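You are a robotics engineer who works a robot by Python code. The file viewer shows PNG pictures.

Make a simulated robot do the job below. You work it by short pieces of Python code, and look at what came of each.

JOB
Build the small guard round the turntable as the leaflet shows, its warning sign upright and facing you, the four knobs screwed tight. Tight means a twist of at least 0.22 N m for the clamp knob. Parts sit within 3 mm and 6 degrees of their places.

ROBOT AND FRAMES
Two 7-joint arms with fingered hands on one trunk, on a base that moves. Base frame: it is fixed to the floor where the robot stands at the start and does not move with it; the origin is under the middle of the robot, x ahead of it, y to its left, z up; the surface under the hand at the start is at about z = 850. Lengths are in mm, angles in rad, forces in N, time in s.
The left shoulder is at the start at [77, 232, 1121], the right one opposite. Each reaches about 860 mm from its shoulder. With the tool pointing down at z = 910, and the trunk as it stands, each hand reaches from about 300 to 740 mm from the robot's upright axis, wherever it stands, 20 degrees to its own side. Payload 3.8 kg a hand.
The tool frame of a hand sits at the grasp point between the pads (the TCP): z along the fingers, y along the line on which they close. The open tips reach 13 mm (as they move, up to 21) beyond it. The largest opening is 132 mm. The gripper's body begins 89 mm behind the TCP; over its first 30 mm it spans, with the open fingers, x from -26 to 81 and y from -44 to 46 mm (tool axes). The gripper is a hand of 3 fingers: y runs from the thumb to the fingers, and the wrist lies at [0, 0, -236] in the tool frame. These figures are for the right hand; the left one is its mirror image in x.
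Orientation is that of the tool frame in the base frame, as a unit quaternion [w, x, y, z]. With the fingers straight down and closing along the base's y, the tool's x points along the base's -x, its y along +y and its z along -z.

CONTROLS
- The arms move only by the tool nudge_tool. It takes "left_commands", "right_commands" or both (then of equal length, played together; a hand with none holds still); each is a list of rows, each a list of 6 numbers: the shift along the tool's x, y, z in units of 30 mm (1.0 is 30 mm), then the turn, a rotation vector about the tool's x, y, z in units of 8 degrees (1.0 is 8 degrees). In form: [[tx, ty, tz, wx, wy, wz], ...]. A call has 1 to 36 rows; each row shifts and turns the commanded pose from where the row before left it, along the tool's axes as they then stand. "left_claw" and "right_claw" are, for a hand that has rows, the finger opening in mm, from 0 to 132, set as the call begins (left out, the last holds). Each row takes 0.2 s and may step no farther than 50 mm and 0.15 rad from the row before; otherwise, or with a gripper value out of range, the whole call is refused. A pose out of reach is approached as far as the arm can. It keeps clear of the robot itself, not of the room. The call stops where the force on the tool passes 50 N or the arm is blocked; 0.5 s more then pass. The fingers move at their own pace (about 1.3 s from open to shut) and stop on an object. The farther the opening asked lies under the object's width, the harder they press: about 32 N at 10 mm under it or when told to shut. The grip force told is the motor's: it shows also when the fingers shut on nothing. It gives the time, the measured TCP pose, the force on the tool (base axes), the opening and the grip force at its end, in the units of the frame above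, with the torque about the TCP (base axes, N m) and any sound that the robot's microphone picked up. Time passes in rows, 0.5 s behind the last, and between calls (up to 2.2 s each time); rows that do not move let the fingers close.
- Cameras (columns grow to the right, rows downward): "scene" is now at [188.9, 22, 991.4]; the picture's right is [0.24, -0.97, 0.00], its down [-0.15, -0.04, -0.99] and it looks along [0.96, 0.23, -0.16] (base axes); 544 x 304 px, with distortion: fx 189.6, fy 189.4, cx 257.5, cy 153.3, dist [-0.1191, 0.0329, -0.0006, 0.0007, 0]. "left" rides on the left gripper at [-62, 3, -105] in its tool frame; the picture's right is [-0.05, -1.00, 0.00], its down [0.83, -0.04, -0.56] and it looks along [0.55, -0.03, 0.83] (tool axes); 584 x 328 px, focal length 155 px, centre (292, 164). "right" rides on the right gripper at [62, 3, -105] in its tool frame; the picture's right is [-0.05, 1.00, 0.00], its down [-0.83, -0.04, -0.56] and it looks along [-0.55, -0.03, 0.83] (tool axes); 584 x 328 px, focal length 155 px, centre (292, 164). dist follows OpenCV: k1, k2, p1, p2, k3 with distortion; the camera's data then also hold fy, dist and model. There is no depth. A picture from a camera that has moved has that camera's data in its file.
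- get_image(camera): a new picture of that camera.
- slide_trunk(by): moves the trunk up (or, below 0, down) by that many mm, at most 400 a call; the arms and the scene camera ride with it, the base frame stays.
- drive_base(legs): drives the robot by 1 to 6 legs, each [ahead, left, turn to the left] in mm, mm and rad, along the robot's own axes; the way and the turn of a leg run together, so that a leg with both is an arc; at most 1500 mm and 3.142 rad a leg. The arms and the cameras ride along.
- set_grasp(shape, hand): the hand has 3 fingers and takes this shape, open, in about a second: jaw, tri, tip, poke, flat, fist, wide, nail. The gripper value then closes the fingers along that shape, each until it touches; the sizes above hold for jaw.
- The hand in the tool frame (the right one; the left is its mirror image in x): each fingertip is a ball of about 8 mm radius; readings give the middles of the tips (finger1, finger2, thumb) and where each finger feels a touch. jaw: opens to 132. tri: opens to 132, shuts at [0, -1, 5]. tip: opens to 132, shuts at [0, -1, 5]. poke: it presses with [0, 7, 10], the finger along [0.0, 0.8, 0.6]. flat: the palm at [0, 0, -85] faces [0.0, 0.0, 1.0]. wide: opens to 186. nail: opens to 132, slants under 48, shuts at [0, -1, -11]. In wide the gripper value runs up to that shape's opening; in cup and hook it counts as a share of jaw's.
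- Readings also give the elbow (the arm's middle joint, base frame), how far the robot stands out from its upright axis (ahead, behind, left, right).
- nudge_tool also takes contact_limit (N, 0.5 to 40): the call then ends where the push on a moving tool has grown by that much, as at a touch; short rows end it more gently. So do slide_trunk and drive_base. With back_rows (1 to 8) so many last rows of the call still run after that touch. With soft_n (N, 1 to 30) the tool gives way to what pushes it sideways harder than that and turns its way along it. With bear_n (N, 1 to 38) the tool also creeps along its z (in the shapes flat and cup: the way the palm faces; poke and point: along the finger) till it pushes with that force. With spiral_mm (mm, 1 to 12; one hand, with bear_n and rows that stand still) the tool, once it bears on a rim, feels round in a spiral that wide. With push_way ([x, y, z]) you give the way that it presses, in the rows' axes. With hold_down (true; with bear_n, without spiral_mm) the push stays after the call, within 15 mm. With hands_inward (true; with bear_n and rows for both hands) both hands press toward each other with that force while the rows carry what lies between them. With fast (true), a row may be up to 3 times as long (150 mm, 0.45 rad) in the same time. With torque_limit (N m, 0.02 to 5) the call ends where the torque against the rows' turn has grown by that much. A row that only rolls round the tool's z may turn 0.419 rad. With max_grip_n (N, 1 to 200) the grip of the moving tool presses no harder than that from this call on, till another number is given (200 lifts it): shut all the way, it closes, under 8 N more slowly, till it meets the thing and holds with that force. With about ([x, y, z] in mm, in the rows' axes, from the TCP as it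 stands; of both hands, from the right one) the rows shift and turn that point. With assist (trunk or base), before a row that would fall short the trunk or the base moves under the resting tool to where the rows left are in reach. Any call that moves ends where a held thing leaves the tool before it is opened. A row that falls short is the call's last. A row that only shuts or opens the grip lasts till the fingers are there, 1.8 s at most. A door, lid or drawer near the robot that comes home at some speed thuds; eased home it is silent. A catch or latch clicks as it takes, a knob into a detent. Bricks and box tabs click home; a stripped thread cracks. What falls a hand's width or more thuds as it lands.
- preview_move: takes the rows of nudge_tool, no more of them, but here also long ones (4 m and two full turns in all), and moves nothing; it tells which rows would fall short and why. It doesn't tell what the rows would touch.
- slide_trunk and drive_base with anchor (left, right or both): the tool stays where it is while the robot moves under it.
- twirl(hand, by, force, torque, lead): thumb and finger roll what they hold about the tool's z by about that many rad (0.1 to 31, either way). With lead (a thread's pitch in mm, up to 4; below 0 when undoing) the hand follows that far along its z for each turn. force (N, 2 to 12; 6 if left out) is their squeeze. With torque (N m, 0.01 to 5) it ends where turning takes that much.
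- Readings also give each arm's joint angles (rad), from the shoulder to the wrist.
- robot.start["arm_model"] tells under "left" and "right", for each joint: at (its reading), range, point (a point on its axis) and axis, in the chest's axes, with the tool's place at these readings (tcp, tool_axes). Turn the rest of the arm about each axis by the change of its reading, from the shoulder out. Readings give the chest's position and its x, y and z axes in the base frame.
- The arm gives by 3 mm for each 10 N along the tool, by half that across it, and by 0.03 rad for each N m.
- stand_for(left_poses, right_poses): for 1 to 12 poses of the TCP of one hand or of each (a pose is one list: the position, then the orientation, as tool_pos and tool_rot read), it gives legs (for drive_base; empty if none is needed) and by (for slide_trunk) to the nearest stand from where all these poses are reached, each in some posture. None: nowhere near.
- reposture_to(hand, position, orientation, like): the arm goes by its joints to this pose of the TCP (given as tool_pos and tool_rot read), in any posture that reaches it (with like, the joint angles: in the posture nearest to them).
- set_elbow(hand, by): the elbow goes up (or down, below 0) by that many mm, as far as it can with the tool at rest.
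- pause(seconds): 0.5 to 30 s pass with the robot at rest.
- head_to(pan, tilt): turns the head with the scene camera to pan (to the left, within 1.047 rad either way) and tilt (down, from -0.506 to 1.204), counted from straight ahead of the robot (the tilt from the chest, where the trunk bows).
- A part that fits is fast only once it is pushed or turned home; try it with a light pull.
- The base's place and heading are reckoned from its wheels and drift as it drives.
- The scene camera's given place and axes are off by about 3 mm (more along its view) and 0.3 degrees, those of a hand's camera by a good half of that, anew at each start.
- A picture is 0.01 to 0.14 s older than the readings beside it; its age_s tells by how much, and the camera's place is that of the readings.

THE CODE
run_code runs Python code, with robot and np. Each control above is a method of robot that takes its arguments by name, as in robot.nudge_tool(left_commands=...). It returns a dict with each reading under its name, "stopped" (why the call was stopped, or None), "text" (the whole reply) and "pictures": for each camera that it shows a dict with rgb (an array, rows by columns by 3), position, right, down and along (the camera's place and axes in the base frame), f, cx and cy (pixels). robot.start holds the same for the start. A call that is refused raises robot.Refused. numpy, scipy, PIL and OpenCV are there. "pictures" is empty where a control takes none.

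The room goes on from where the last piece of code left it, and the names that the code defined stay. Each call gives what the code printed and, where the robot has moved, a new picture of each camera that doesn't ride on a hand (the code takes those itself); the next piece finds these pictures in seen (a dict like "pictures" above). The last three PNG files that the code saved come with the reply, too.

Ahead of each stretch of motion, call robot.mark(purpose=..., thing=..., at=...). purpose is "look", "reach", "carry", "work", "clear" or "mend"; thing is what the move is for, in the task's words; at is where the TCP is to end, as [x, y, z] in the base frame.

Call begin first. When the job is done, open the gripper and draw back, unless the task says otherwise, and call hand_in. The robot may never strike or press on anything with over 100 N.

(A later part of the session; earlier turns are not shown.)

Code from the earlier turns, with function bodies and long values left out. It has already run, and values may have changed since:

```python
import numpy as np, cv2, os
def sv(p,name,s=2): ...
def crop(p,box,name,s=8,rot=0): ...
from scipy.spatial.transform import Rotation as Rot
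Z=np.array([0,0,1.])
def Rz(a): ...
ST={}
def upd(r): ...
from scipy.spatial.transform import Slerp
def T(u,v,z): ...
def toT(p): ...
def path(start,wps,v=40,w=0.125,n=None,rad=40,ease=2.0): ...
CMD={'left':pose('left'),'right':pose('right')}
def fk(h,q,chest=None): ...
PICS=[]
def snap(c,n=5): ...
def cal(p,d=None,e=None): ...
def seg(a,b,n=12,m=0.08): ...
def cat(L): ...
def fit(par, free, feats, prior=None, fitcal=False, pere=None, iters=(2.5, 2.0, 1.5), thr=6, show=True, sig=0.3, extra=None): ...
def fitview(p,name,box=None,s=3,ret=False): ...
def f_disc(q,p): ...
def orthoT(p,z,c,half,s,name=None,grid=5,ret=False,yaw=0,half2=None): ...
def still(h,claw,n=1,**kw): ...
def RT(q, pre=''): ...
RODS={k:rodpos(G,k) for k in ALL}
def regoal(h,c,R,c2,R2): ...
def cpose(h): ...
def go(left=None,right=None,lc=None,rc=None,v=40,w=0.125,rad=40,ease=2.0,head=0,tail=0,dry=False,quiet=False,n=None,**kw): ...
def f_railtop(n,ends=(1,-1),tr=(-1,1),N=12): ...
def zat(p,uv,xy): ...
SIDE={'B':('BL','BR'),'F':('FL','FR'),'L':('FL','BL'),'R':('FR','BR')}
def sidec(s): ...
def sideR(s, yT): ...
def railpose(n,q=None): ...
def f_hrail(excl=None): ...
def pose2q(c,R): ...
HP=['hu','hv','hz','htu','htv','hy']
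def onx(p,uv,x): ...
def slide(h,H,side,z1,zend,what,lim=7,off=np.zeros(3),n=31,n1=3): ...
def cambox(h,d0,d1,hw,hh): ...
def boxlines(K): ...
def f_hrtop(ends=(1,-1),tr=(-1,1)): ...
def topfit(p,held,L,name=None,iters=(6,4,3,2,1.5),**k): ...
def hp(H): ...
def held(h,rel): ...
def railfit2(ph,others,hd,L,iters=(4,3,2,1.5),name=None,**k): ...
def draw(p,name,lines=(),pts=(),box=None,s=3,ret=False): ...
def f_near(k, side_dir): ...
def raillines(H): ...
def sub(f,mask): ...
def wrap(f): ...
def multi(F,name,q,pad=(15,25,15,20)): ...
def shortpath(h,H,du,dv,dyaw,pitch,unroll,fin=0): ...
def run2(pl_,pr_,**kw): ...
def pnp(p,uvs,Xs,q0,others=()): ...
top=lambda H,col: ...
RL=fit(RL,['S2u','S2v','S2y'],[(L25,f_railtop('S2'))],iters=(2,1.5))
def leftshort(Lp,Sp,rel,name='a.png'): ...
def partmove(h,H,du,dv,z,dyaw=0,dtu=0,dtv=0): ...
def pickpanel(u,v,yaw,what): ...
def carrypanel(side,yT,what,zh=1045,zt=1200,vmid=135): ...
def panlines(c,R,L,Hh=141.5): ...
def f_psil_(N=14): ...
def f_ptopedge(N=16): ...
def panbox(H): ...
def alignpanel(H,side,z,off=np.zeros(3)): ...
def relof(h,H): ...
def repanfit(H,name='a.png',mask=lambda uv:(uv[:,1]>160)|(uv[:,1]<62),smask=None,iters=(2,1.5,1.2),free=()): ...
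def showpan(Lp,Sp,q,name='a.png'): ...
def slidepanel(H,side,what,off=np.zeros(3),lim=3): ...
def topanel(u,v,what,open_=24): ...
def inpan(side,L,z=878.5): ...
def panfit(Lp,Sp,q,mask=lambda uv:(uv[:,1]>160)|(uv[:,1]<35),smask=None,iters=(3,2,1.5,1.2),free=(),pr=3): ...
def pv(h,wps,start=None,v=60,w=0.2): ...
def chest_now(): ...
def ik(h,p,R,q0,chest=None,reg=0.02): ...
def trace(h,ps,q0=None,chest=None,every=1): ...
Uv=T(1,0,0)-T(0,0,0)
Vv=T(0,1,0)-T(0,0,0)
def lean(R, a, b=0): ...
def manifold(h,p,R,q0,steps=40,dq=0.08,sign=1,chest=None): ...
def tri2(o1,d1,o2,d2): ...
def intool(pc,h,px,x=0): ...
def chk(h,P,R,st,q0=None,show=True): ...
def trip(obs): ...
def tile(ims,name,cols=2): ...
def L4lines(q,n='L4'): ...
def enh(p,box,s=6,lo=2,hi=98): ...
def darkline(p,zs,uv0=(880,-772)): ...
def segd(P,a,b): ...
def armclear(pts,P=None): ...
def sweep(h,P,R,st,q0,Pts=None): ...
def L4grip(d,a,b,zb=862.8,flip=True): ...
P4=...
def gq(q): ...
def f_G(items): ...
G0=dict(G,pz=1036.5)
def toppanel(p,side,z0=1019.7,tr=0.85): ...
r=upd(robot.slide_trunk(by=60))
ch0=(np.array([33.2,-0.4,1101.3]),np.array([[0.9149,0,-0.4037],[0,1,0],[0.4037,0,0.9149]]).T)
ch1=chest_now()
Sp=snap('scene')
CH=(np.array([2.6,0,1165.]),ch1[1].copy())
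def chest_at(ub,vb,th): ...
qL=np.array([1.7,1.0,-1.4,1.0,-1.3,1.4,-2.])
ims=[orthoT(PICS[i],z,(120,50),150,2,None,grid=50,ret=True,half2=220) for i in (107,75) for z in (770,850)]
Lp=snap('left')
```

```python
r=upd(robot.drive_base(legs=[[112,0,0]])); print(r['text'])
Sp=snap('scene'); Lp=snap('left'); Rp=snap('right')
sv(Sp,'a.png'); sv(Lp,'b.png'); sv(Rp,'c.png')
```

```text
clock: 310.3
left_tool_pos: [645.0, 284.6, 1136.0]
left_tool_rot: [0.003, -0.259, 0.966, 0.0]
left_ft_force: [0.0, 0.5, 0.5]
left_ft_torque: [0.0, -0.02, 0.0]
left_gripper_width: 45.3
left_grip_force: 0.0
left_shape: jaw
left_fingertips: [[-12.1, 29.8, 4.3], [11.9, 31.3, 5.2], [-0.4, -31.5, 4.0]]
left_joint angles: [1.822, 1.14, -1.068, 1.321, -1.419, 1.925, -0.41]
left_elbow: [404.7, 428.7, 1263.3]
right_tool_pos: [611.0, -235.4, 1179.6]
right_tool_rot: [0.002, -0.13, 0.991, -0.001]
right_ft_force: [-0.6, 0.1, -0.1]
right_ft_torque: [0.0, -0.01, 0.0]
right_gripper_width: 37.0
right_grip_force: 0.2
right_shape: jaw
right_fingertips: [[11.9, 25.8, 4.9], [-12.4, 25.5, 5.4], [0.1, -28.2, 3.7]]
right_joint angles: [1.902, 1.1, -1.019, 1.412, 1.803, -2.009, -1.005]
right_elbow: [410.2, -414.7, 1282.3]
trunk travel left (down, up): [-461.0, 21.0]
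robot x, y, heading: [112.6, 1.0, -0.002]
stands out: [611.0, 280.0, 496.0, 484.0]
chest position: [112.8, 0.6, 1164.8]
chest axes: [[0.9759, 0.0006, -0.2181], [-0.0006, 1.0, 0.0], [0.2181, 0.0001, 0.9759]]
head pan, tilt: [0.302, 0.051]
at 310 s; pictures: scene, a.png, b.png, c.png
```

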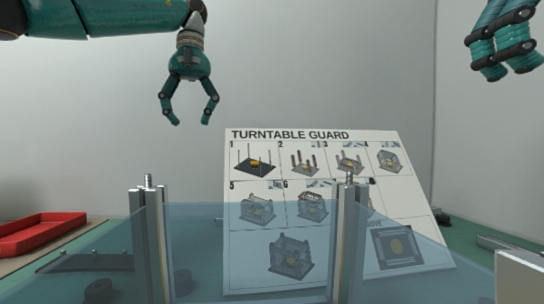

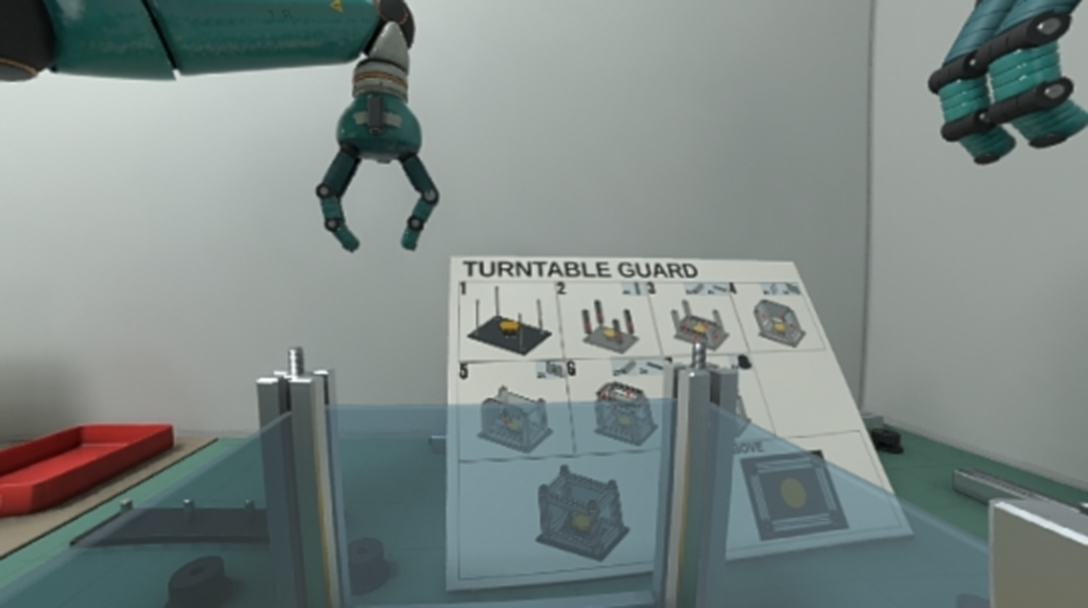

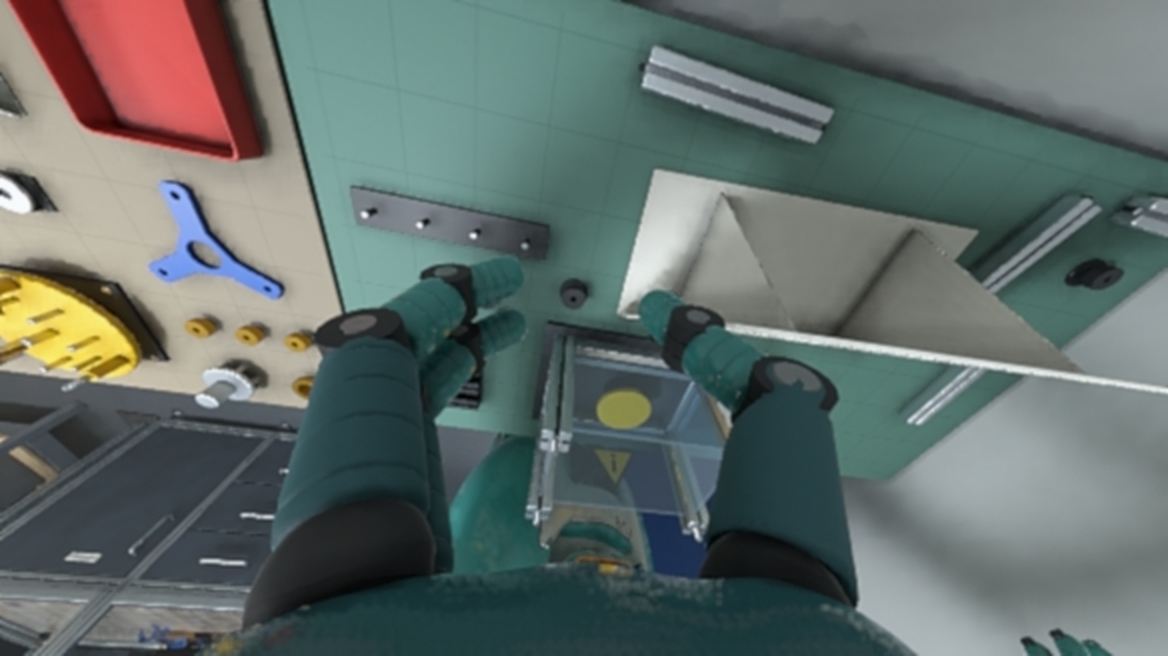

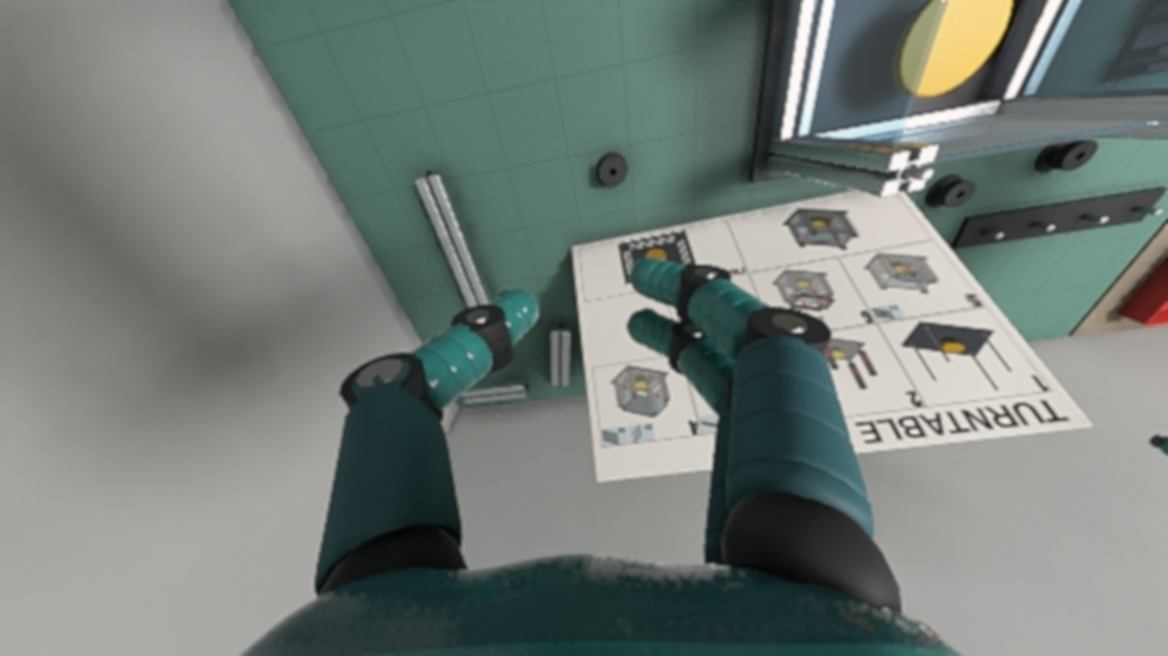

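```python
print(toT(Sp['position']),toT(Lp['position']),toT(Rp['position']))
FS=f_G([('BL','sil',930,1032),('BR','sil',930,1032),('BL','rod',1040,1047),('BR','rod',1040,1047)])
FRf=f_G([('BR','top',0,0),('BR','sil',900,1030)])
FLf=f_G([('BL','top',0,0),('FL','top',0,0),('FR','top',0,0)])
fdisc=f_disc if not callable(getattr(f_disc,'__call__',None)) else f_disc
for nm,F in (('scene',[(Sp,FS)]),('left',[(Lp,FLf)]),('right',[(Rp,FRf)])):
    q=fit(G0,['u','v','yaw'],F,prior={'u':3,'v':3,'yaw':.3},iters=(4,3,2,1.5,1.2),thr=4)
    fitview(F[0][0],{'scene':'a','left':'b','right':'c'}[nm]+'.png',{'scene':(110,160,390,304),'left':(250,150,380,280),'right':(360,0,584,130)}[nm],5)
q4=fit(RL,['L4u','L4v','L4y'],[(Lp,f_railtop('L4'))],iters=(4,3,2,1.5))
```

```text
[ 294.98262165  -85.67084057 1083.        ] [ 764.54095312   45.07361762 1241.1       ] [ 423.86026136 -428.69042308 1284.9       ]
u=414.19(0.13) v=-93.65(0.67) yaw=0.13(0.27)
med|res|px [(54, 0.36)]
u=415.07(0.38) v=-94.75(0.19) yaw=0.10(0.11)
med|res|px [(67, 0.38)]
u=412.86(0.50) v=-90.45(0.40) yaw=0.44(0.26)
med|res|px [(41, 0.28)]
L4u=818.00(0.13) L4v=-99.17(0.23) L4y=87.57(0.13)
med|res|px [(36, 0.24)]
at 310 s; pictures: a.png, b.png, c.png
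```

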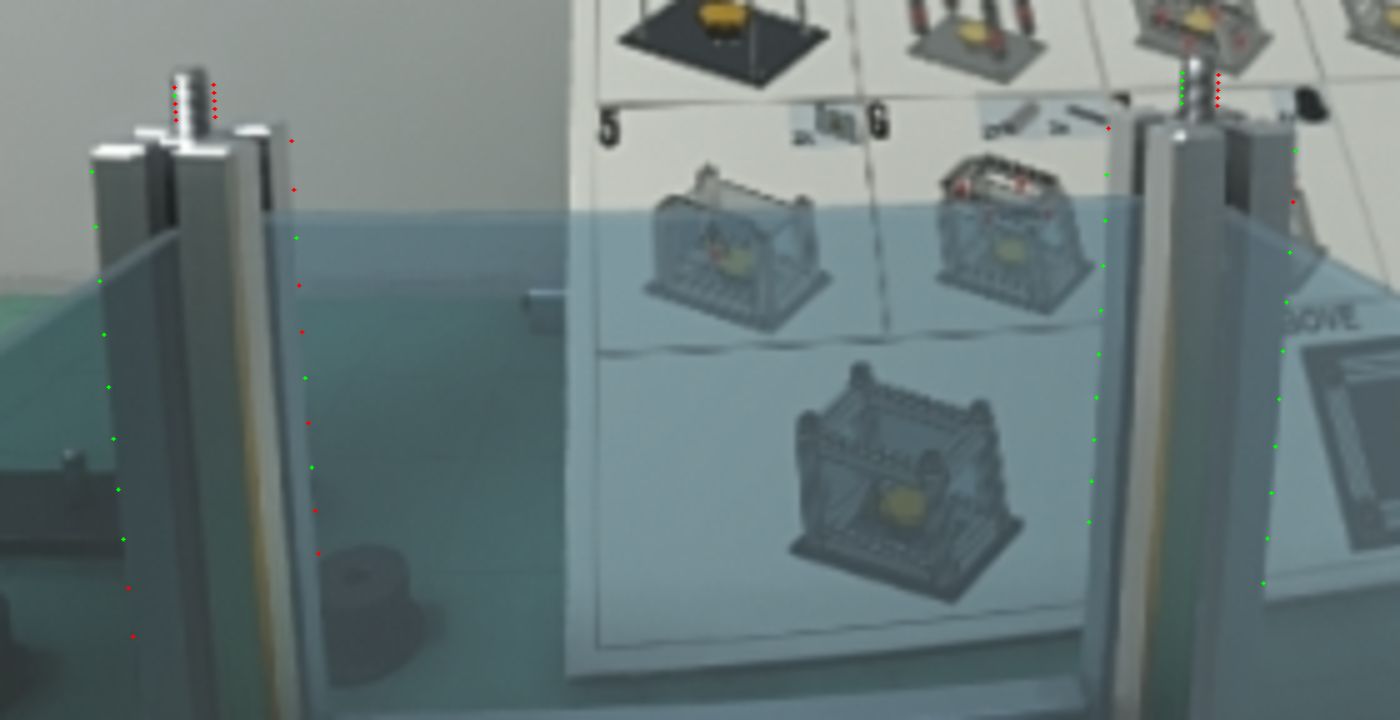

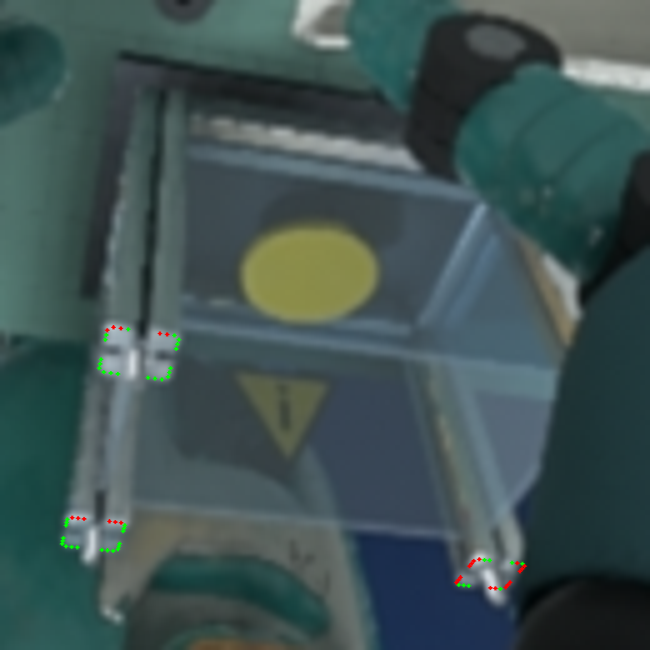

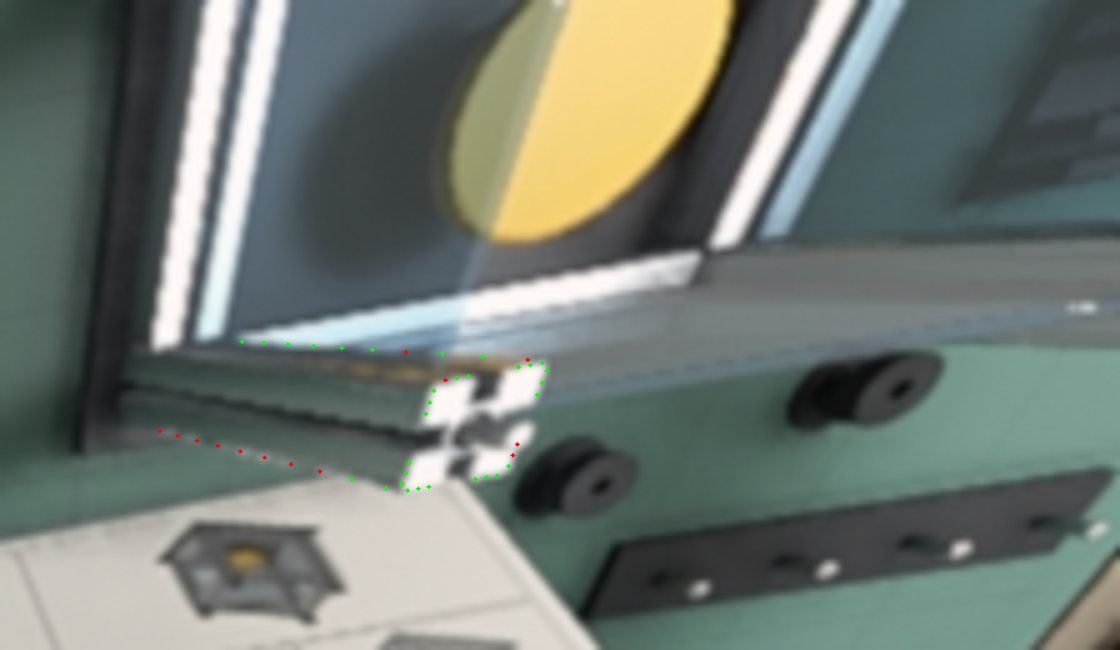

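```python
def handspheres(h,w):
    sx=1 if h=='right' else -1; k=w/37.
    S=[((0,-(w/2+9),4),9.5),((12,w/2+8,5),9),((-12,w/2+8,5),9),
       ((0,-(28+16*k),-14),11),((12,24+14*k,-14),11),((-12,24+14*k,-14),11),
       ((0,-(41+11*k),-43),14),((12,37+10*k,-43),13),((-12,37+10*k,-43),13),
       ((0,-(34+6*k),-68),13),((12,31+5*k,-68),13),((-12,31+5*k,-68),13),
       ((0,-18,-105),30),((0,18,-105),30),((-sx*28,0,-112),18),((0,0,-135),38),((0,0,-170),32),((0,0,-205),32),((0,0,-236),36),
       ((sx*68,4,-116),20),((sx*45,4,-112),10),((sx*50,4,-135),8)]
    return np.array([s[0] for s in S],float),np.array([s[1] for s in S])
g_=np.linspace(0,1,30)
BOARD=np.array([T(552+148*a+17*b,-48+4*a-429*b,851+266*a) for a in g_ for b in np.linspace(0,1,60)]+[T(735-45*a,v,851+230*a) for a in g_ for v in (-130,-390)])
def handclear(h,p,R,w,P=None):
    C,rr=handspheres(h,w); X=p+C@R.T; Xt=np.array([toT(x) for x in X]); P=BOARD if P is None else P
    dl=(np.linalg.norm(X[:,None]-P[None],axis=2).min(1)-rr)
    return dict(obs=round(dl.min()),back=round((883-Xt[:,0]-rr).min()),right=round((Xt[:,1]+782-rr).min()),table=round((Xt[:,2]-850.5-rr).min()))
def simpath(h,ps,w,every=1,P=None,q0=None,chest=None):
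    q=np.array(ST[h+'_joint angles']) if q0 is None else q0
    for i,(p,R) in enumerate(ps):
        q,e,m=ik(h,p,R,q,chest); pts=fk(h,q,chest)[2]
        if i%every==0 or i==len(ps)-1: print(i,toT(p).round(0),'err %.0f j4 %.2f'%(e,q[3]),handclear(h,p,R,w,P),'arm %.0f'%armclear(pts,BOARD if P is None else P),'elb',toT(pts[3]).round(0))
for h in ('left','right'): CMD[h]=cpose(h)
RL.update(L4u=818.1,L4v=-99.2,L4y=87.57)
P4,R4g=L4grip(20,-6.5,14,zb=864.2); print(toT(P4))
p,R=CMD['left']; S_=Slerp([0,1],Rot.from_matrix([R,R4g]))
wl=[(T(765,25,1050),S_(0.72).as_matrix(),50),(T(806,-40,960),R4g,30),(P4+Z*38,R4g)]
simpath('left',path(CMD['left'],wl+[(P4,R4g)],35,0.125),46,2)
go(left=wl,dry=True,v=35); pv('left',wl+[(P4,R4g)]);
```

```text
[818.80361394 -78.16912764 868.37840384]
0 [ 706.   32. 1134.] err 0 j4 1.33 {'obs': 33, 'back': 91, 'right': 746, 'table': 269} arm 177 elb [ 532.  253. 1262.]
2 [ 716.   31. 1120.] err 0 j4 1.35 {'obs': 24, 'back': 84, 'right': 745, 'table': 254} arm 165 elb [ 532.  257. 1254.]
4 [ 727.   30. 1104.] err 0 j4 1.36 {'obs': 20, 'back': 79, 'right': 748, 'table': 237} arm 152 elb [ 533.  262. 1245.]
6 [ 739.   28. 1087.] err 0 j4 1.37 {'obs': 19, 'back': 76, 'right': 753, 'table': 221} arm 139 elb [ 533.  267. 1236.]
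8 [ 750.   25. 1071.] err 0 j4 1.36 {'obs': 22, 'back': 77, 'right': 756, 'table': 205} arm 128 elb [ 533.  271. 1226.]
10 [ 760.   21. 1055.] err 0 j4 1.35 {'obs': 32, 'back': 67, 'right': 745, 'table': 189} arm 118 elb [ 535.  272. 1216.]
12 [ 778.    4. 1021.] err 0 j4 1.26 {'obs': 47, 'back': 47, 'right': 726, 'table': 155} arm 93 elb [ 541.  257. 1198.]
14 [798. -27. 978.] err 0 j4 1.11 {'obs': 58, 'back': 27, 'right': 696, 'table': 111} arm 69 elb [ 550.  225. 1175.]
16 [813. -60. 931.] err 0 j4 0.92 {'obs': 67, 'back': 12, 'right': 664, 'table': 64} arm 58 elb [ 554.  183. 1152.]
18 [819. -78. 877.] err 0 j4 0.77 {'obs': 58, 'back': 6, 'right': 646, 'table': 9} arm 39 elb [ 552.  153. 1126.]
19 [819. -78. 868.] err 0 j4 0.76 {'obs': 57, 'back': 6, 'right': 646, 'table': 1} arm 39 elb [ 551.  151. 1122.]
19 rows: every row is in reach
11 rows: every row is in reach
left fingertips at the last pose, as now bent (base frame): [[824.0, 222.0, 870.0], [818.0, 244.0, 864.0], [763.0, 211.0, 861.0]]
at 310 s; pictures: scene
```

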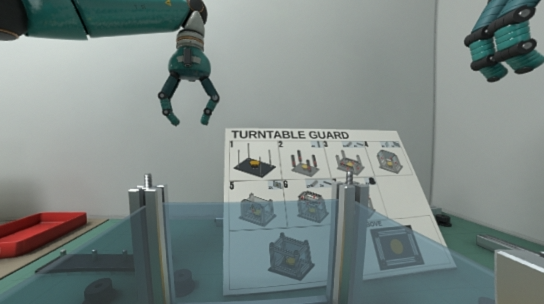

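```python
P4,R4g=L4grip(20,-7.5,14,zb=864.4)
p,R=CMD['left']; S_=Slerp([0,1],Rot.from_matrix([R,R4g]))
wl=[(T(765,45,1055),S_(0.72).as_matrix(),50),(T(805,-35,965),R4g,30),(P4+Z*38-Uv*2,R4g)]
if go(left=wl,dry=True,v=32):
    robot.mark(purpose="reach",thing="long top rail (behind the leaflet)",at=P4.tolist())
    r=go(left=wl,lc=42,v=32,ease=2.5)
    Lp=snap('left'); sv(Lp,'a.png')
    q4=fit(RL,['L4u','L4v','L4y'],[(Lp,sub(f_railtop('L4',ends=(1,)),lambda uv:uv[:,1]>5))],iters=(4,3,2,1.5)); fitview(Lp,'b.png',(200,0,400,260),4)
    print(armclear(fk('left',ST['left_joint angles'])[2],BOARD))
```

```text
19 rows: every row is in reach
 left at [815.5 -77.8 905.4]  (goal-at [ 1.2 -0.4  1.2], rot [-0.02 -0.2   0.08])
  t=314.7 left F=[-0.7  0.6  0.1] M=[ 0.04 -0.05 -0.01] w=41.8 g=0.1 q=[1.54, 0.77, -1.17, 0.85, -1.55, 1.27, -2.42] elb=[ 554.  164. 1150.]
L4u=814.90(0.08) L4v=-98.06(0.17) L4y=87.40(0.07)
med|res|px [(30, 0.13)]
37.43177154948738
at 315 s; pictures: scene, a.png, b.png
```

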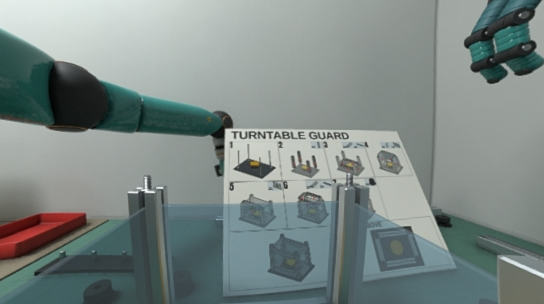

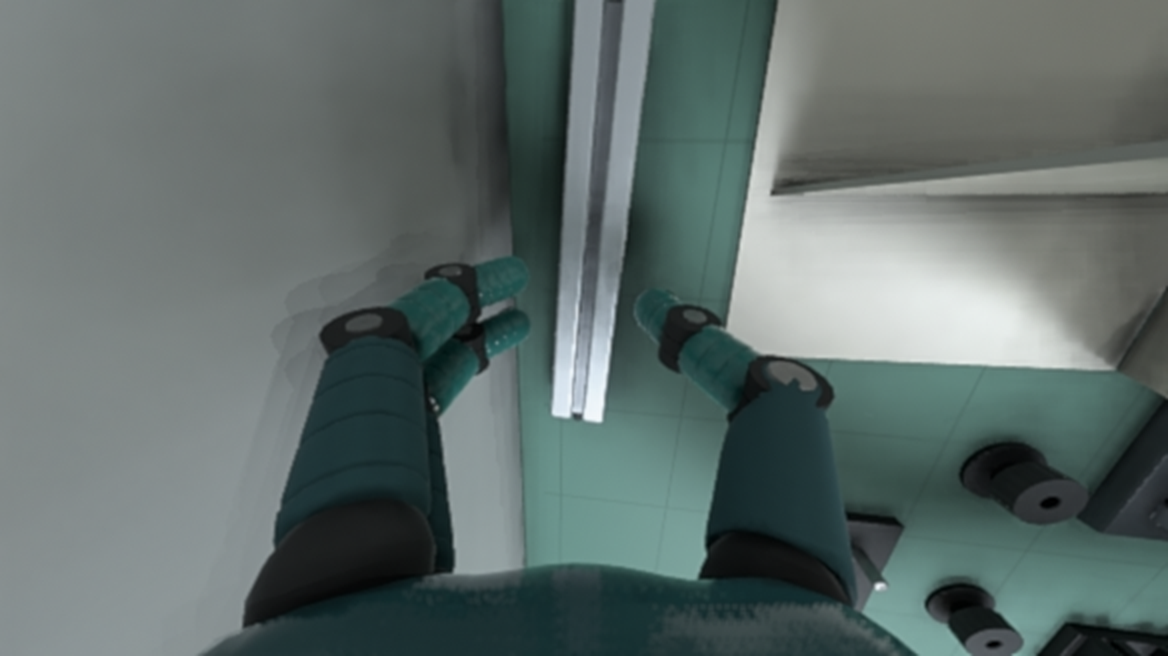

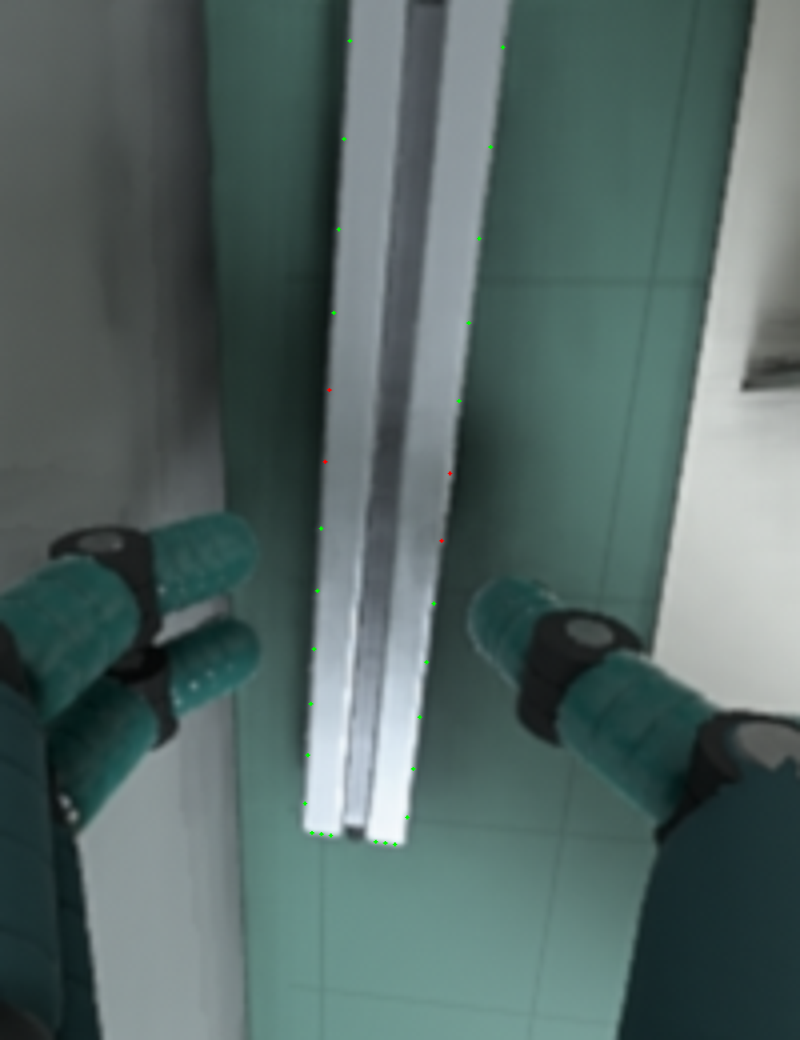

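```python
RL.update({k:q4[k] for k in ('L4u','L4v','L4y')})
P4,R4g=L4grip(19,-7.5,14,zb=864.4)
robot.mark(purpose="reach",thing="long top rail (behind the leaflet)",at=P4.tolist())
r=go(left=[(P4+Z*22,R4g,5),(P4,R4g)],v=6,ease=1.5,contact_limit=4)
if not r['stopped']:
    r=still('left',14)
    Lp=snap('left'); sv(Lp,'a.png')
```

```text
left at [817.7 -77.7 870.1]  (goal-at [-2.2 -0.3 -1.5], rot [-0.12 -0.1  -0.03])
  t=316.8 left F=[-0.   0.2 -0.3] M=[-0.    0.02 -0.03] w=41.8 g=0.1 q=[1.49, 0.73, -1.18, 0.8, -1.56, 1.22, -2.45] elb=[ 549.  159. 1131.]
  t=317.8 left F=[ 0.6  0.3 -0.6] M=[ 0.    0.01 -0.01] w=26.8 g=32.6 q=[1.49, 0.73, -1.18, 0.8, -1.56, 1.22, -2.45] elb=[ 549.  159. 1131.]
    > left_mean force: [-0.06, -0.28, 0.2]
    > left_touch: [[-11.2, 15.8, 4.4], [11.0, 15.5, 4.2], [-0.6, -15.1, 4.1]]
    > right_mean force: [-0.05, -0.13, -0.02]
   tips [[-12.0, 20.8, 4.4], [11.7, 21.5, 5.0], [-0.2, -20.0, 2.9]]
at 318 s; pictures: scene, a.png
```

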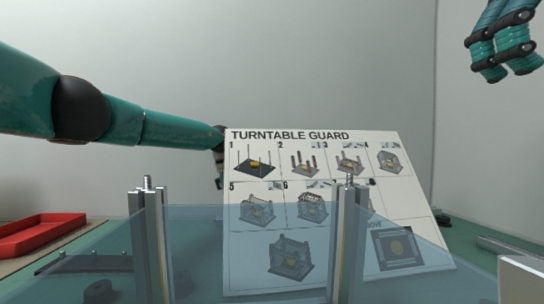

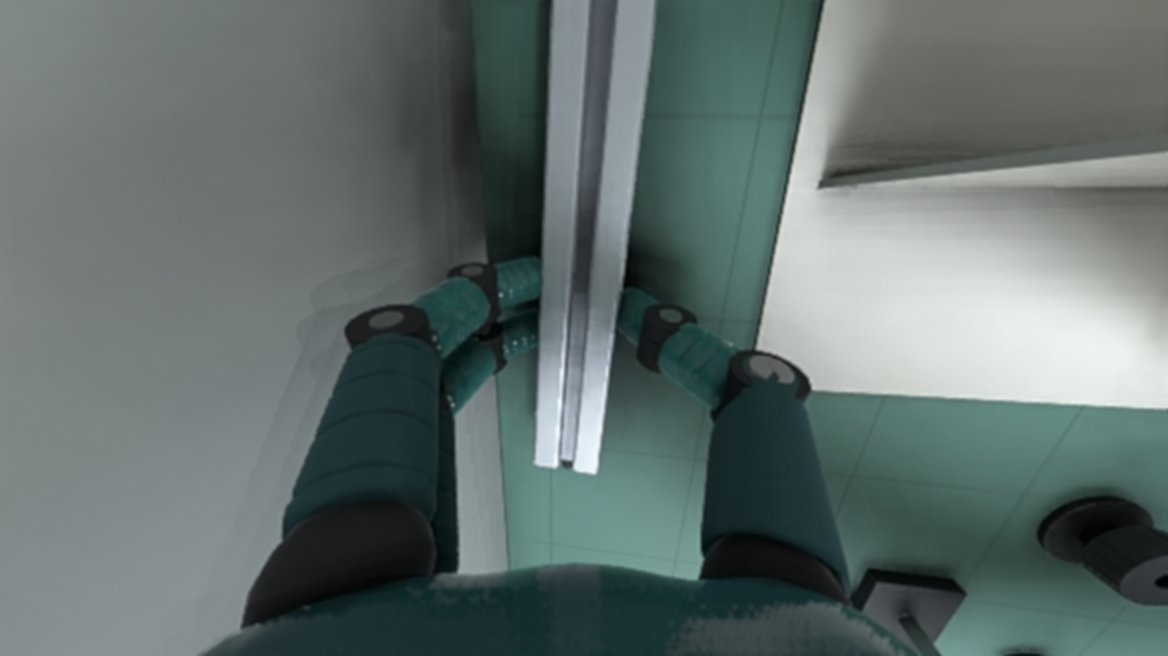

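```python
H4=topfit(Lp,railpose('L4'),189,name='b.png',ends=(1,),tr=(-0.8,1))
rel4=relof('left',H4)
def railpts(rel,L):
    c,R=rel; return np.array([c+R@[x,y,z] for x in np.linspace(-L/2-6,L/2+6,15) for y in (-15,15) for z in (0,22)])
def guardpts():
    P=[]
    for k in RODS:
        for z in np.linspace(1030,1050,5): P.append(RODS[k]+Z*z)
        for a in (-15,0,15):
            for b in (-15,0,15):
                for z in np.linspace(870,1036.5,12): P.append(RODS[k]+Uv*a+Vv*b+Z*z)
    for s in 'FBLR':
        for t in np.linspace(0,1,20):
            for z in np.linspace(880,1020,8): P.append(RODS[SIDE[s][0]]*t+RODS[SIDE[s][1]]*(1-t)+Z*z)
    return np.array(P)
GP=guardpts()
def simcarry(h,ps,w,rel,L,every=1,P=None):
    RP=railpts(rel,L); q=np.array(ST[h+'_joint angles']); P=BOARD if P is None else P
    for i,(p,R) in enumerate(ps):
        q,e,m=ik(h,p,R,q); pts=fk(h,q)[2]; X=p+RP@R.T; Xt=np.array([toT(x) for x in X])
        if i%every==0 or i==len(ps)-1: print(i,toT(p).round(0),'err %.0f'%e,'hand',handclear(h,p,R,w,P),'handG',handclear(h,p,R,w,GP)['obs'],'arm %.0f'%armclear(pts,P),'part: leaf %.0f guard %.0f back %.0f right %.0f'%(np.linalg.norm(X[:,None]-P[None],axis=2).min(),np.linalg.norm(X[:,None]-GP[None],axis=2).min(),883-Xt[:,0].max(),Xt[:,1].min()+782))
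c,Rh=hp(H4); g=regoal('left',c,Rh,sidec('B')+Z*1064,sideR('B',H4['hy'])); print(toT(g[0]))
p,R=CMD['left']; S_=Slerp([0,1],Rot.from_matrix([R,g[1]]))
wl=[(p+Z*45-Uv*4,R,25),(T(795,50,990),R,40),(T(715,118,1065),S_(0.3).as_matrix(),50),(T(580,100,1092),S_(0.7).as_matrix(),50),(T(500,-40,1090),g[1],25),g]
simcarry('left',path(CMD['left'],wl,32,0.125),30,rel4,189,1)
go(left=wl,dry=True,v=32)
```

```text
hu=817.18(0.27) hv=-95.58(0.69) hz=853.73(0.39) htu=-0.15(0.67) htv=1.63(0.40) hy=87.19(0.07)
med|res|px [(42, 0.1)]
[ 488.39145105  -75.39800111 1080.85962031]
0 [817. -78. 878.] err 0 hand {'obs': 57, 'back': 13, 'right': 647, 'table': 11} handG 254 arm 37 part: leaf 66 guard 292 back 46 right 585
1 [815. -77. 900.] err 0 hand {'obs': 55, 'back': 15, 'right': 648, 'table': 34} handG 252 arm 38 part: leaf 68 guard 290 back 48 right 586
2 [811. -60. 925.] err 0 hand {'obs': 61, 'back': 19, 'right': 664, 'table': 58} handG 245 arm 53 part: leaf 69 guard 287 back 52 right 603
3 [807. -34. 941.] err 0 hand {'obs': 70, 'back': 23, 'right': 690, 'table': 74} handG 237 arm 66 part: leaf 67 guard 285 back 56 right 629
4 [804.  -8. 956.] err 0 hand {'obs': 76, 'back': 26, 'right': 716, 'table': 89} handG 232 arm 81 part: leaf 65 guard 286 back 60 right 655
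5 [800.  18. 971.] err 0 hand {'obs': 72, 'back': 30, 'right': 743, 'table': 104} handG 228 arm 100 part: leaf 71 guard 281 back 64 right 681
6 [792.  43. 988.] err 0 hand {'obs': 73, 'back': 38, 'right': 767, 'table': 121} handG 221 arm 121 part: leaf 81 guard 272 back 71 right 706
7 [ 778.   63. 1005.] err 0 hand {'obs': 77, 'back': 52, 'right': 788, 'table': 138} handG 210 arm 138 part: leaf 91 guard 257 back 85 right 726
8 [ 760.   80. 1023.] err 0 hand {'obs': 84, 'back': 70, 'right': 804, 'table': 156} handG 197 arm 155 part: leaf 77 guard 239 back 104 right 743
9 [ 741.   96. 1041.] err 0 hand {'obs': 97, 'back': 89, 'right': 819, 'table': 174} handG 187 arm 174 part: leaf 57 guard 219 back 124 right 759
10 [ 718.  108. 1057.] err 0 hand {'obs': 112, 'back': 113, 'right': 831, 'table': 190} handG 175 arm 191 part: leaf 43 guard 196 back 147 right 771
11 [ 690.  113. 1069.] err 0 hand {'obs': 124, 'back': 140, 'right': 836, 'table': 202} handG 160 arm 203 part: leaf 40 guard 170 back 175 right 776
12 [ 661.  111. 1076.] err 0 hand {'obs': 133, 'back': 170, 'right': 833, 'table': 209} handG 138 arm 211 part: leaf 37 guard 142 back 205 right 774
13 [ 631.  107. 1082.] err 0 hand {'obs': 132, 'back': 200, 'right': 829, 'table': 215} handG 116 arm 220 part: leaf 42 guard 115 back 235 right 770
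14 [ 602.   99. 1087.] err 0 hand {'obs': 132, 'back': 229, 'right': 821, 'table': 220} handG 96 arm 229 part: leaf 58 guard 90 back 265 right 763
15 [ 576.   83. 1090.] err 0 hand {'obs': 129, 'back': 254, 'right': 805, 'table': 224} handG 75 arm 233 part: leaf 76 guard 70 back 290 right 747
16 [ 557.   60. 1091.] err 0 hand {'obs': 122, 'back': 274, 'right': 781, 'table': 225} handG 53 arm 231 part: leaf 92 guard 55 back 310 right 723
17 [ 542.   33. 1091.] err 0 hand {'obs': 116, 'back': 289, 'right': 754, 'table': 224} handG 38 arm 227 part: leaf 105 guard 45 back 325 right 697
18 [ 527.    7. 1091.] err 0 hand {'obs': 116, 'back': 304, 'right': 727, 'table': 224} handG 30 arm 228 part: leaf 118 guard 34 back 341 right 671
19 [ 511.  -20. 1090.] err 0 hand {'obs': 123, 'back': 319, 'right': 701, 'table': 223} handG 42 arm 231 part: leaf 130 guard 25 back 356 right 644
20 [ 498.  -47. 1087.] err 0 hand {'obs': 130, 'back': 332, 'right': 673, 'table': 221} handG 53 arm 236 part: leaf 141 guard 22 back 369 right 617
21 [ 491.  -68. 1083.] err 0 hand {'obs': 134, 'back': 340, 'right': 652, 'table': 216} handG 50 arm 238 part: leaf 145 guard 20 back 376 right 596
22 [ 488.  -75. 1081.] err 0 hand {'obs': 135, 'back': 342, 'right': 645, 'table': 214} handG 49 arm 238 part: leaf 146 guard 23 back 379 right 589
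23 rows: every row is in reach
at 318 s; pictures: scene, b.png
```

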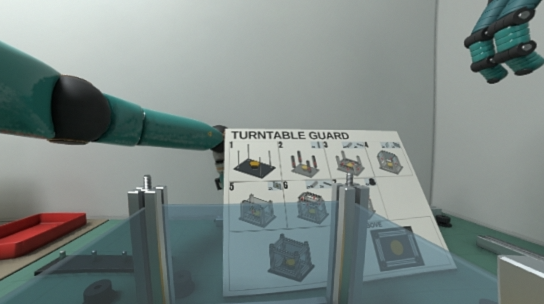

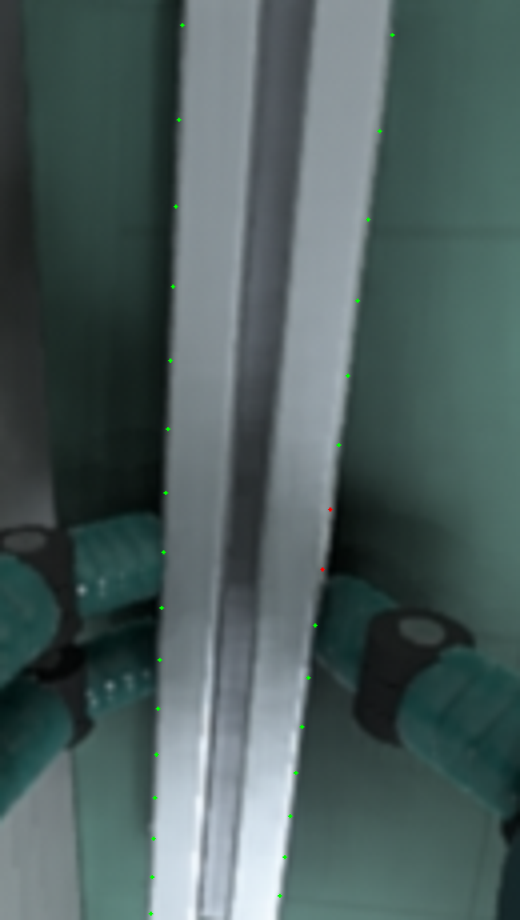

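```python
H4=dict(H4,htv=0,htu=0,hz=851.5,hv=-98.0); rel4=relof('left',H4)
c,Rh=hp(H4); g=regoal('left',c,Rh,sidec('B')+Z*1063,sideR('B',H4['hy'])); print(toT(g[0]))
p,R=CMD['left']; S_=Slerp([0,1],Rot.from_matrix([R,g[1]]))
wl=[(p+Z*45-Uv*4,R,25),(T(795,50,990),R,40),(T(715,118,1065),S_(0.3).as_matrix(),50),(T(580,100,1094),S_(0.7).as_matrix(),50),(T(500,-40,1092),g[1],25),g]
if go(left=wl,dry=True,v=32):
    robot.mark(purpose="carry",thing="long top rail (back)",at=(g[0]-Z*48).tolist())
    r=go(left=wl,v=32,ease=3)
    Sp=snap('scene'); Lp=snap('left'); Rp=snap('right')
    H=dict(pose2q(*held('left',rel4)),hL=189)
    draw(cal(Sp),'a.png',raillines(H),box=(110,110,390,230),s=5); draw(cal(Lp),'b.png',raillines(H),box=(200,0,400,290),s=3); draw(cal(Rp),'c.png',raillines(H),box=(400,20,584,170),s=5)
```

```text
[ 488.19011798  -72.51582476 1081.5842714 ]
22 rows: every row is in reach
 left at [ 487.5  -72.  1081.9]  (goal-at [ 0.7 -0.5 -0.4], rot [-0.04 -0.06  0.12])
  t=322.8 left F=[ 0.1 -0.3 -1.2] M=[ 0.04  0.02 -0.01] w=26.4 g=31.8 q=[1.77, 1.19, -0.99, 2.27, -1.38, 1.52, -1.22] elb=[ 526.  270. 1258.]
    > left_touch: [[-11.5, 15.7, 4.3], [12.1, 15.4, 4.1], [0.2, -13.7, 4.2]]
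at 323 s; pictures: scene, a.png, b.png, c.png
```

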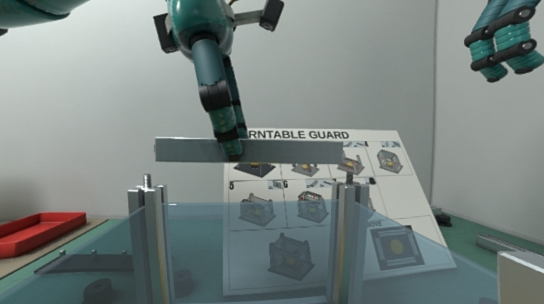

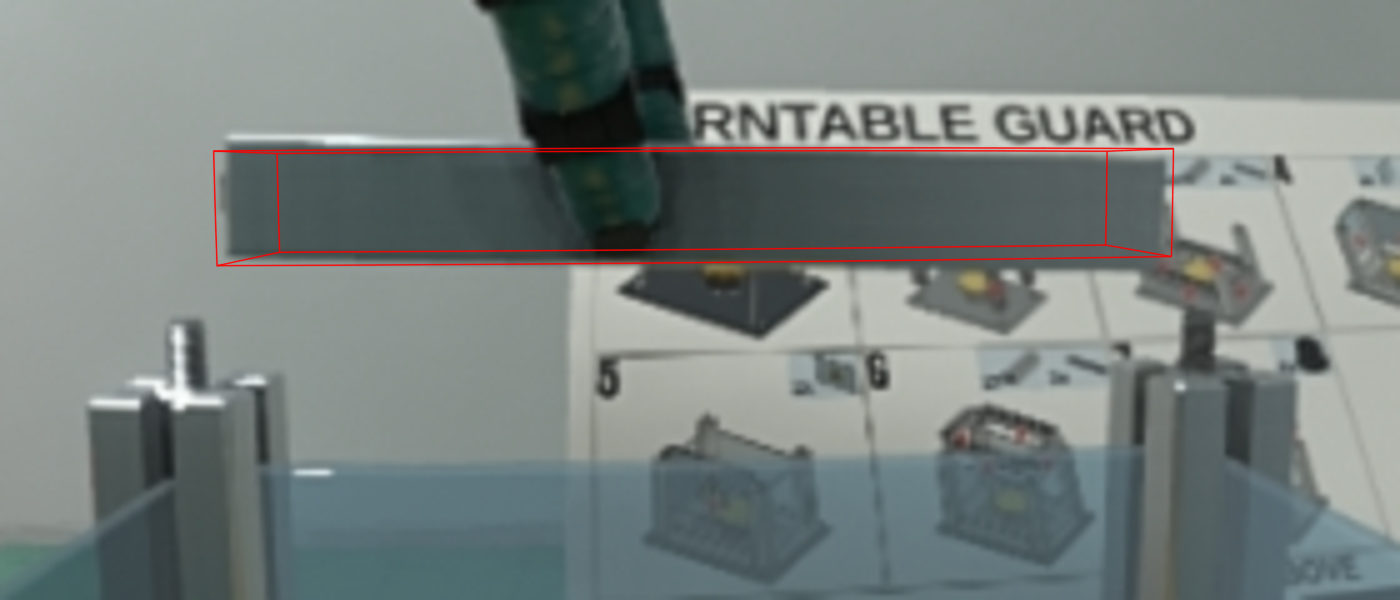

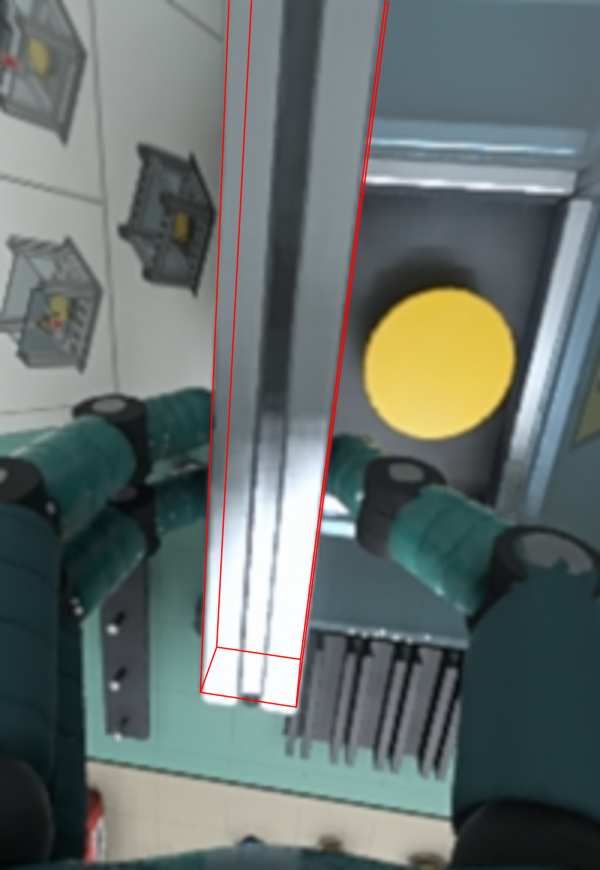

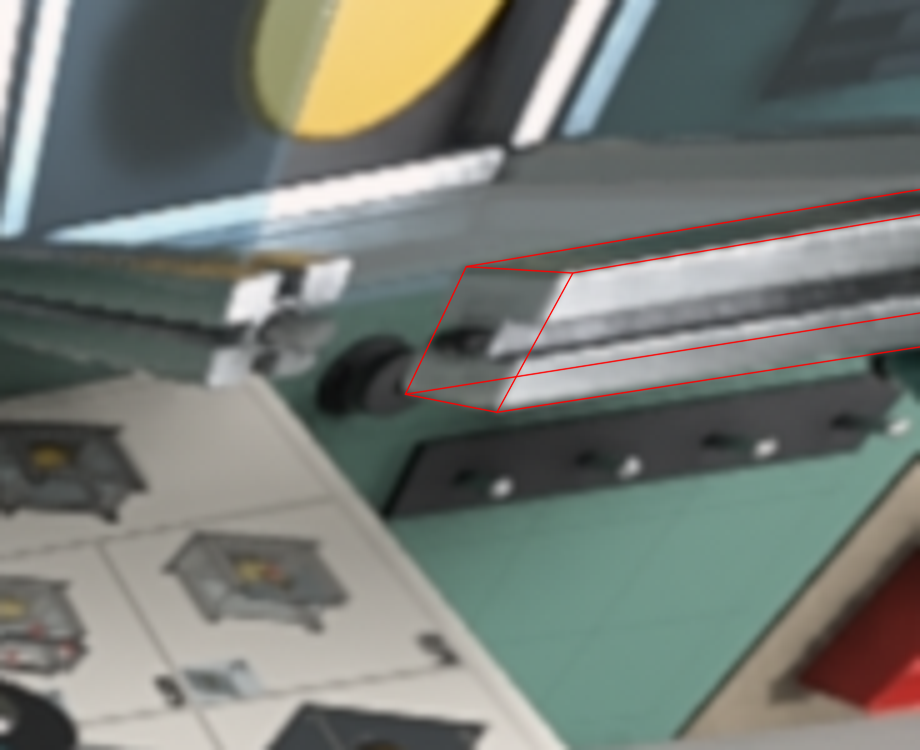

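```python
def f_railside(face=-1,ends=(1,-1),tr=((-1,1),),top=True,bot=True):
    # edges of one long side face of the held rail
    def f(q,p):
        R=RT(q,'h'); c=T(q['hu'],q['hv'],q['hz']); e1,e2,e3=R.T; L=q['hL']/2; sgn=np.sign((p['position']-c)@e2); out=[]
        for a,b in tr:
            if top: out.append(seg(c+e1*L*a+e2*14.6*sgn+e3*22,c+e1*L*b+e2*14.6*sgn+e3*22,8,0.05))
            if bot: out.append(seg(c+e1*L*a+e2*14.6*sgn,c+e1*L*b+e2*14.6*sgn,8,0.05))
        for e in ends:
            for z0,z1 in ((2,5),(17.5,20.5)): out.append(seg(c+e1*L*e+e2*14.6*sgn+e3*z0,c+e1*L*e+e2*14.6*sgn+e3*z1,3,0))
        return cat(out)
    return f
def jfit(H,F,iters=(3,2,1.5,1.2),pere=[2,2,2,3,3,3],free=(),pr=3,thr=4):
    q=dict(G0,**H); q.setdefault('hw',14.53)
    for p,_ in F: p.pop('e',None)
    q=fit(q,HP+list(free),F,prior={'htu':pr,'htv':pr,'hu':5,'hv':5,'hz':5,'hL':.3,'hw':.2},iters=iters,thr=thr,pere=pere)
    return q
def jshow(views,name='a.png',cols=1):
    tile([fitview(p,None,b,s,True) for p,b,s in views],name,cols)
H=dict(H,hw=14.53); Hs=dict(H,hu=H['hu']+3.5,htv=1.4)
FS=f_G([('BL','sil',930,1032),('BR','sil',930,1032),('BL','top',0,0),('BR','top',0,0)])
FRf=f_G([('BR','top',0,0),('BR','sil',900,1030)])
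Lp['e0']=None
q=jfit(Hs,[(Sp,FS),(Sp,f_railside(tr=((-1,-0.05),(0.45,1)))),(Rp,FRf),(Rp,f_hrtop(ends=(-1,),tr=(-1,-0.1))),(Lp,f_hrtop(ends=(1,),tr=(-0.7,1))),(Lp,f_disc)],iters=(4,3,2,1.5,1.2),pere=[3,3,3,3,3,3],free=('hL',))
jshow([(Sp,(110,120,390,230),5),(Rp,(400,40,584,140),7)],'a.png'); fitview(Lp,'b.png',(240,0,400,260),4)
```

```text
hu=492.72(0.33) hv=-91.73(0.19) hz=1066.74(0.27) htu=-5.89(0.87) htv=0.62(0.09) hy=90.75(0.14) hL=189.06(0.24)
med|res|px [(79, 0.26), (32, 0.21), (43, 0.31), (26, 0.13), (35, 0.19), (28, 0.23)]
 e scene [-1.24 -0.32 -0.22  1.67 -0.54 -0.15]
 e right [ 4.65 -0.4   5.48 -0.52 -0.33  1.64]
 e left [-1.92 -1.41 -1.54  0.41  2.15 -2.04]
at 323 s; pictures: a.png, b.png
```

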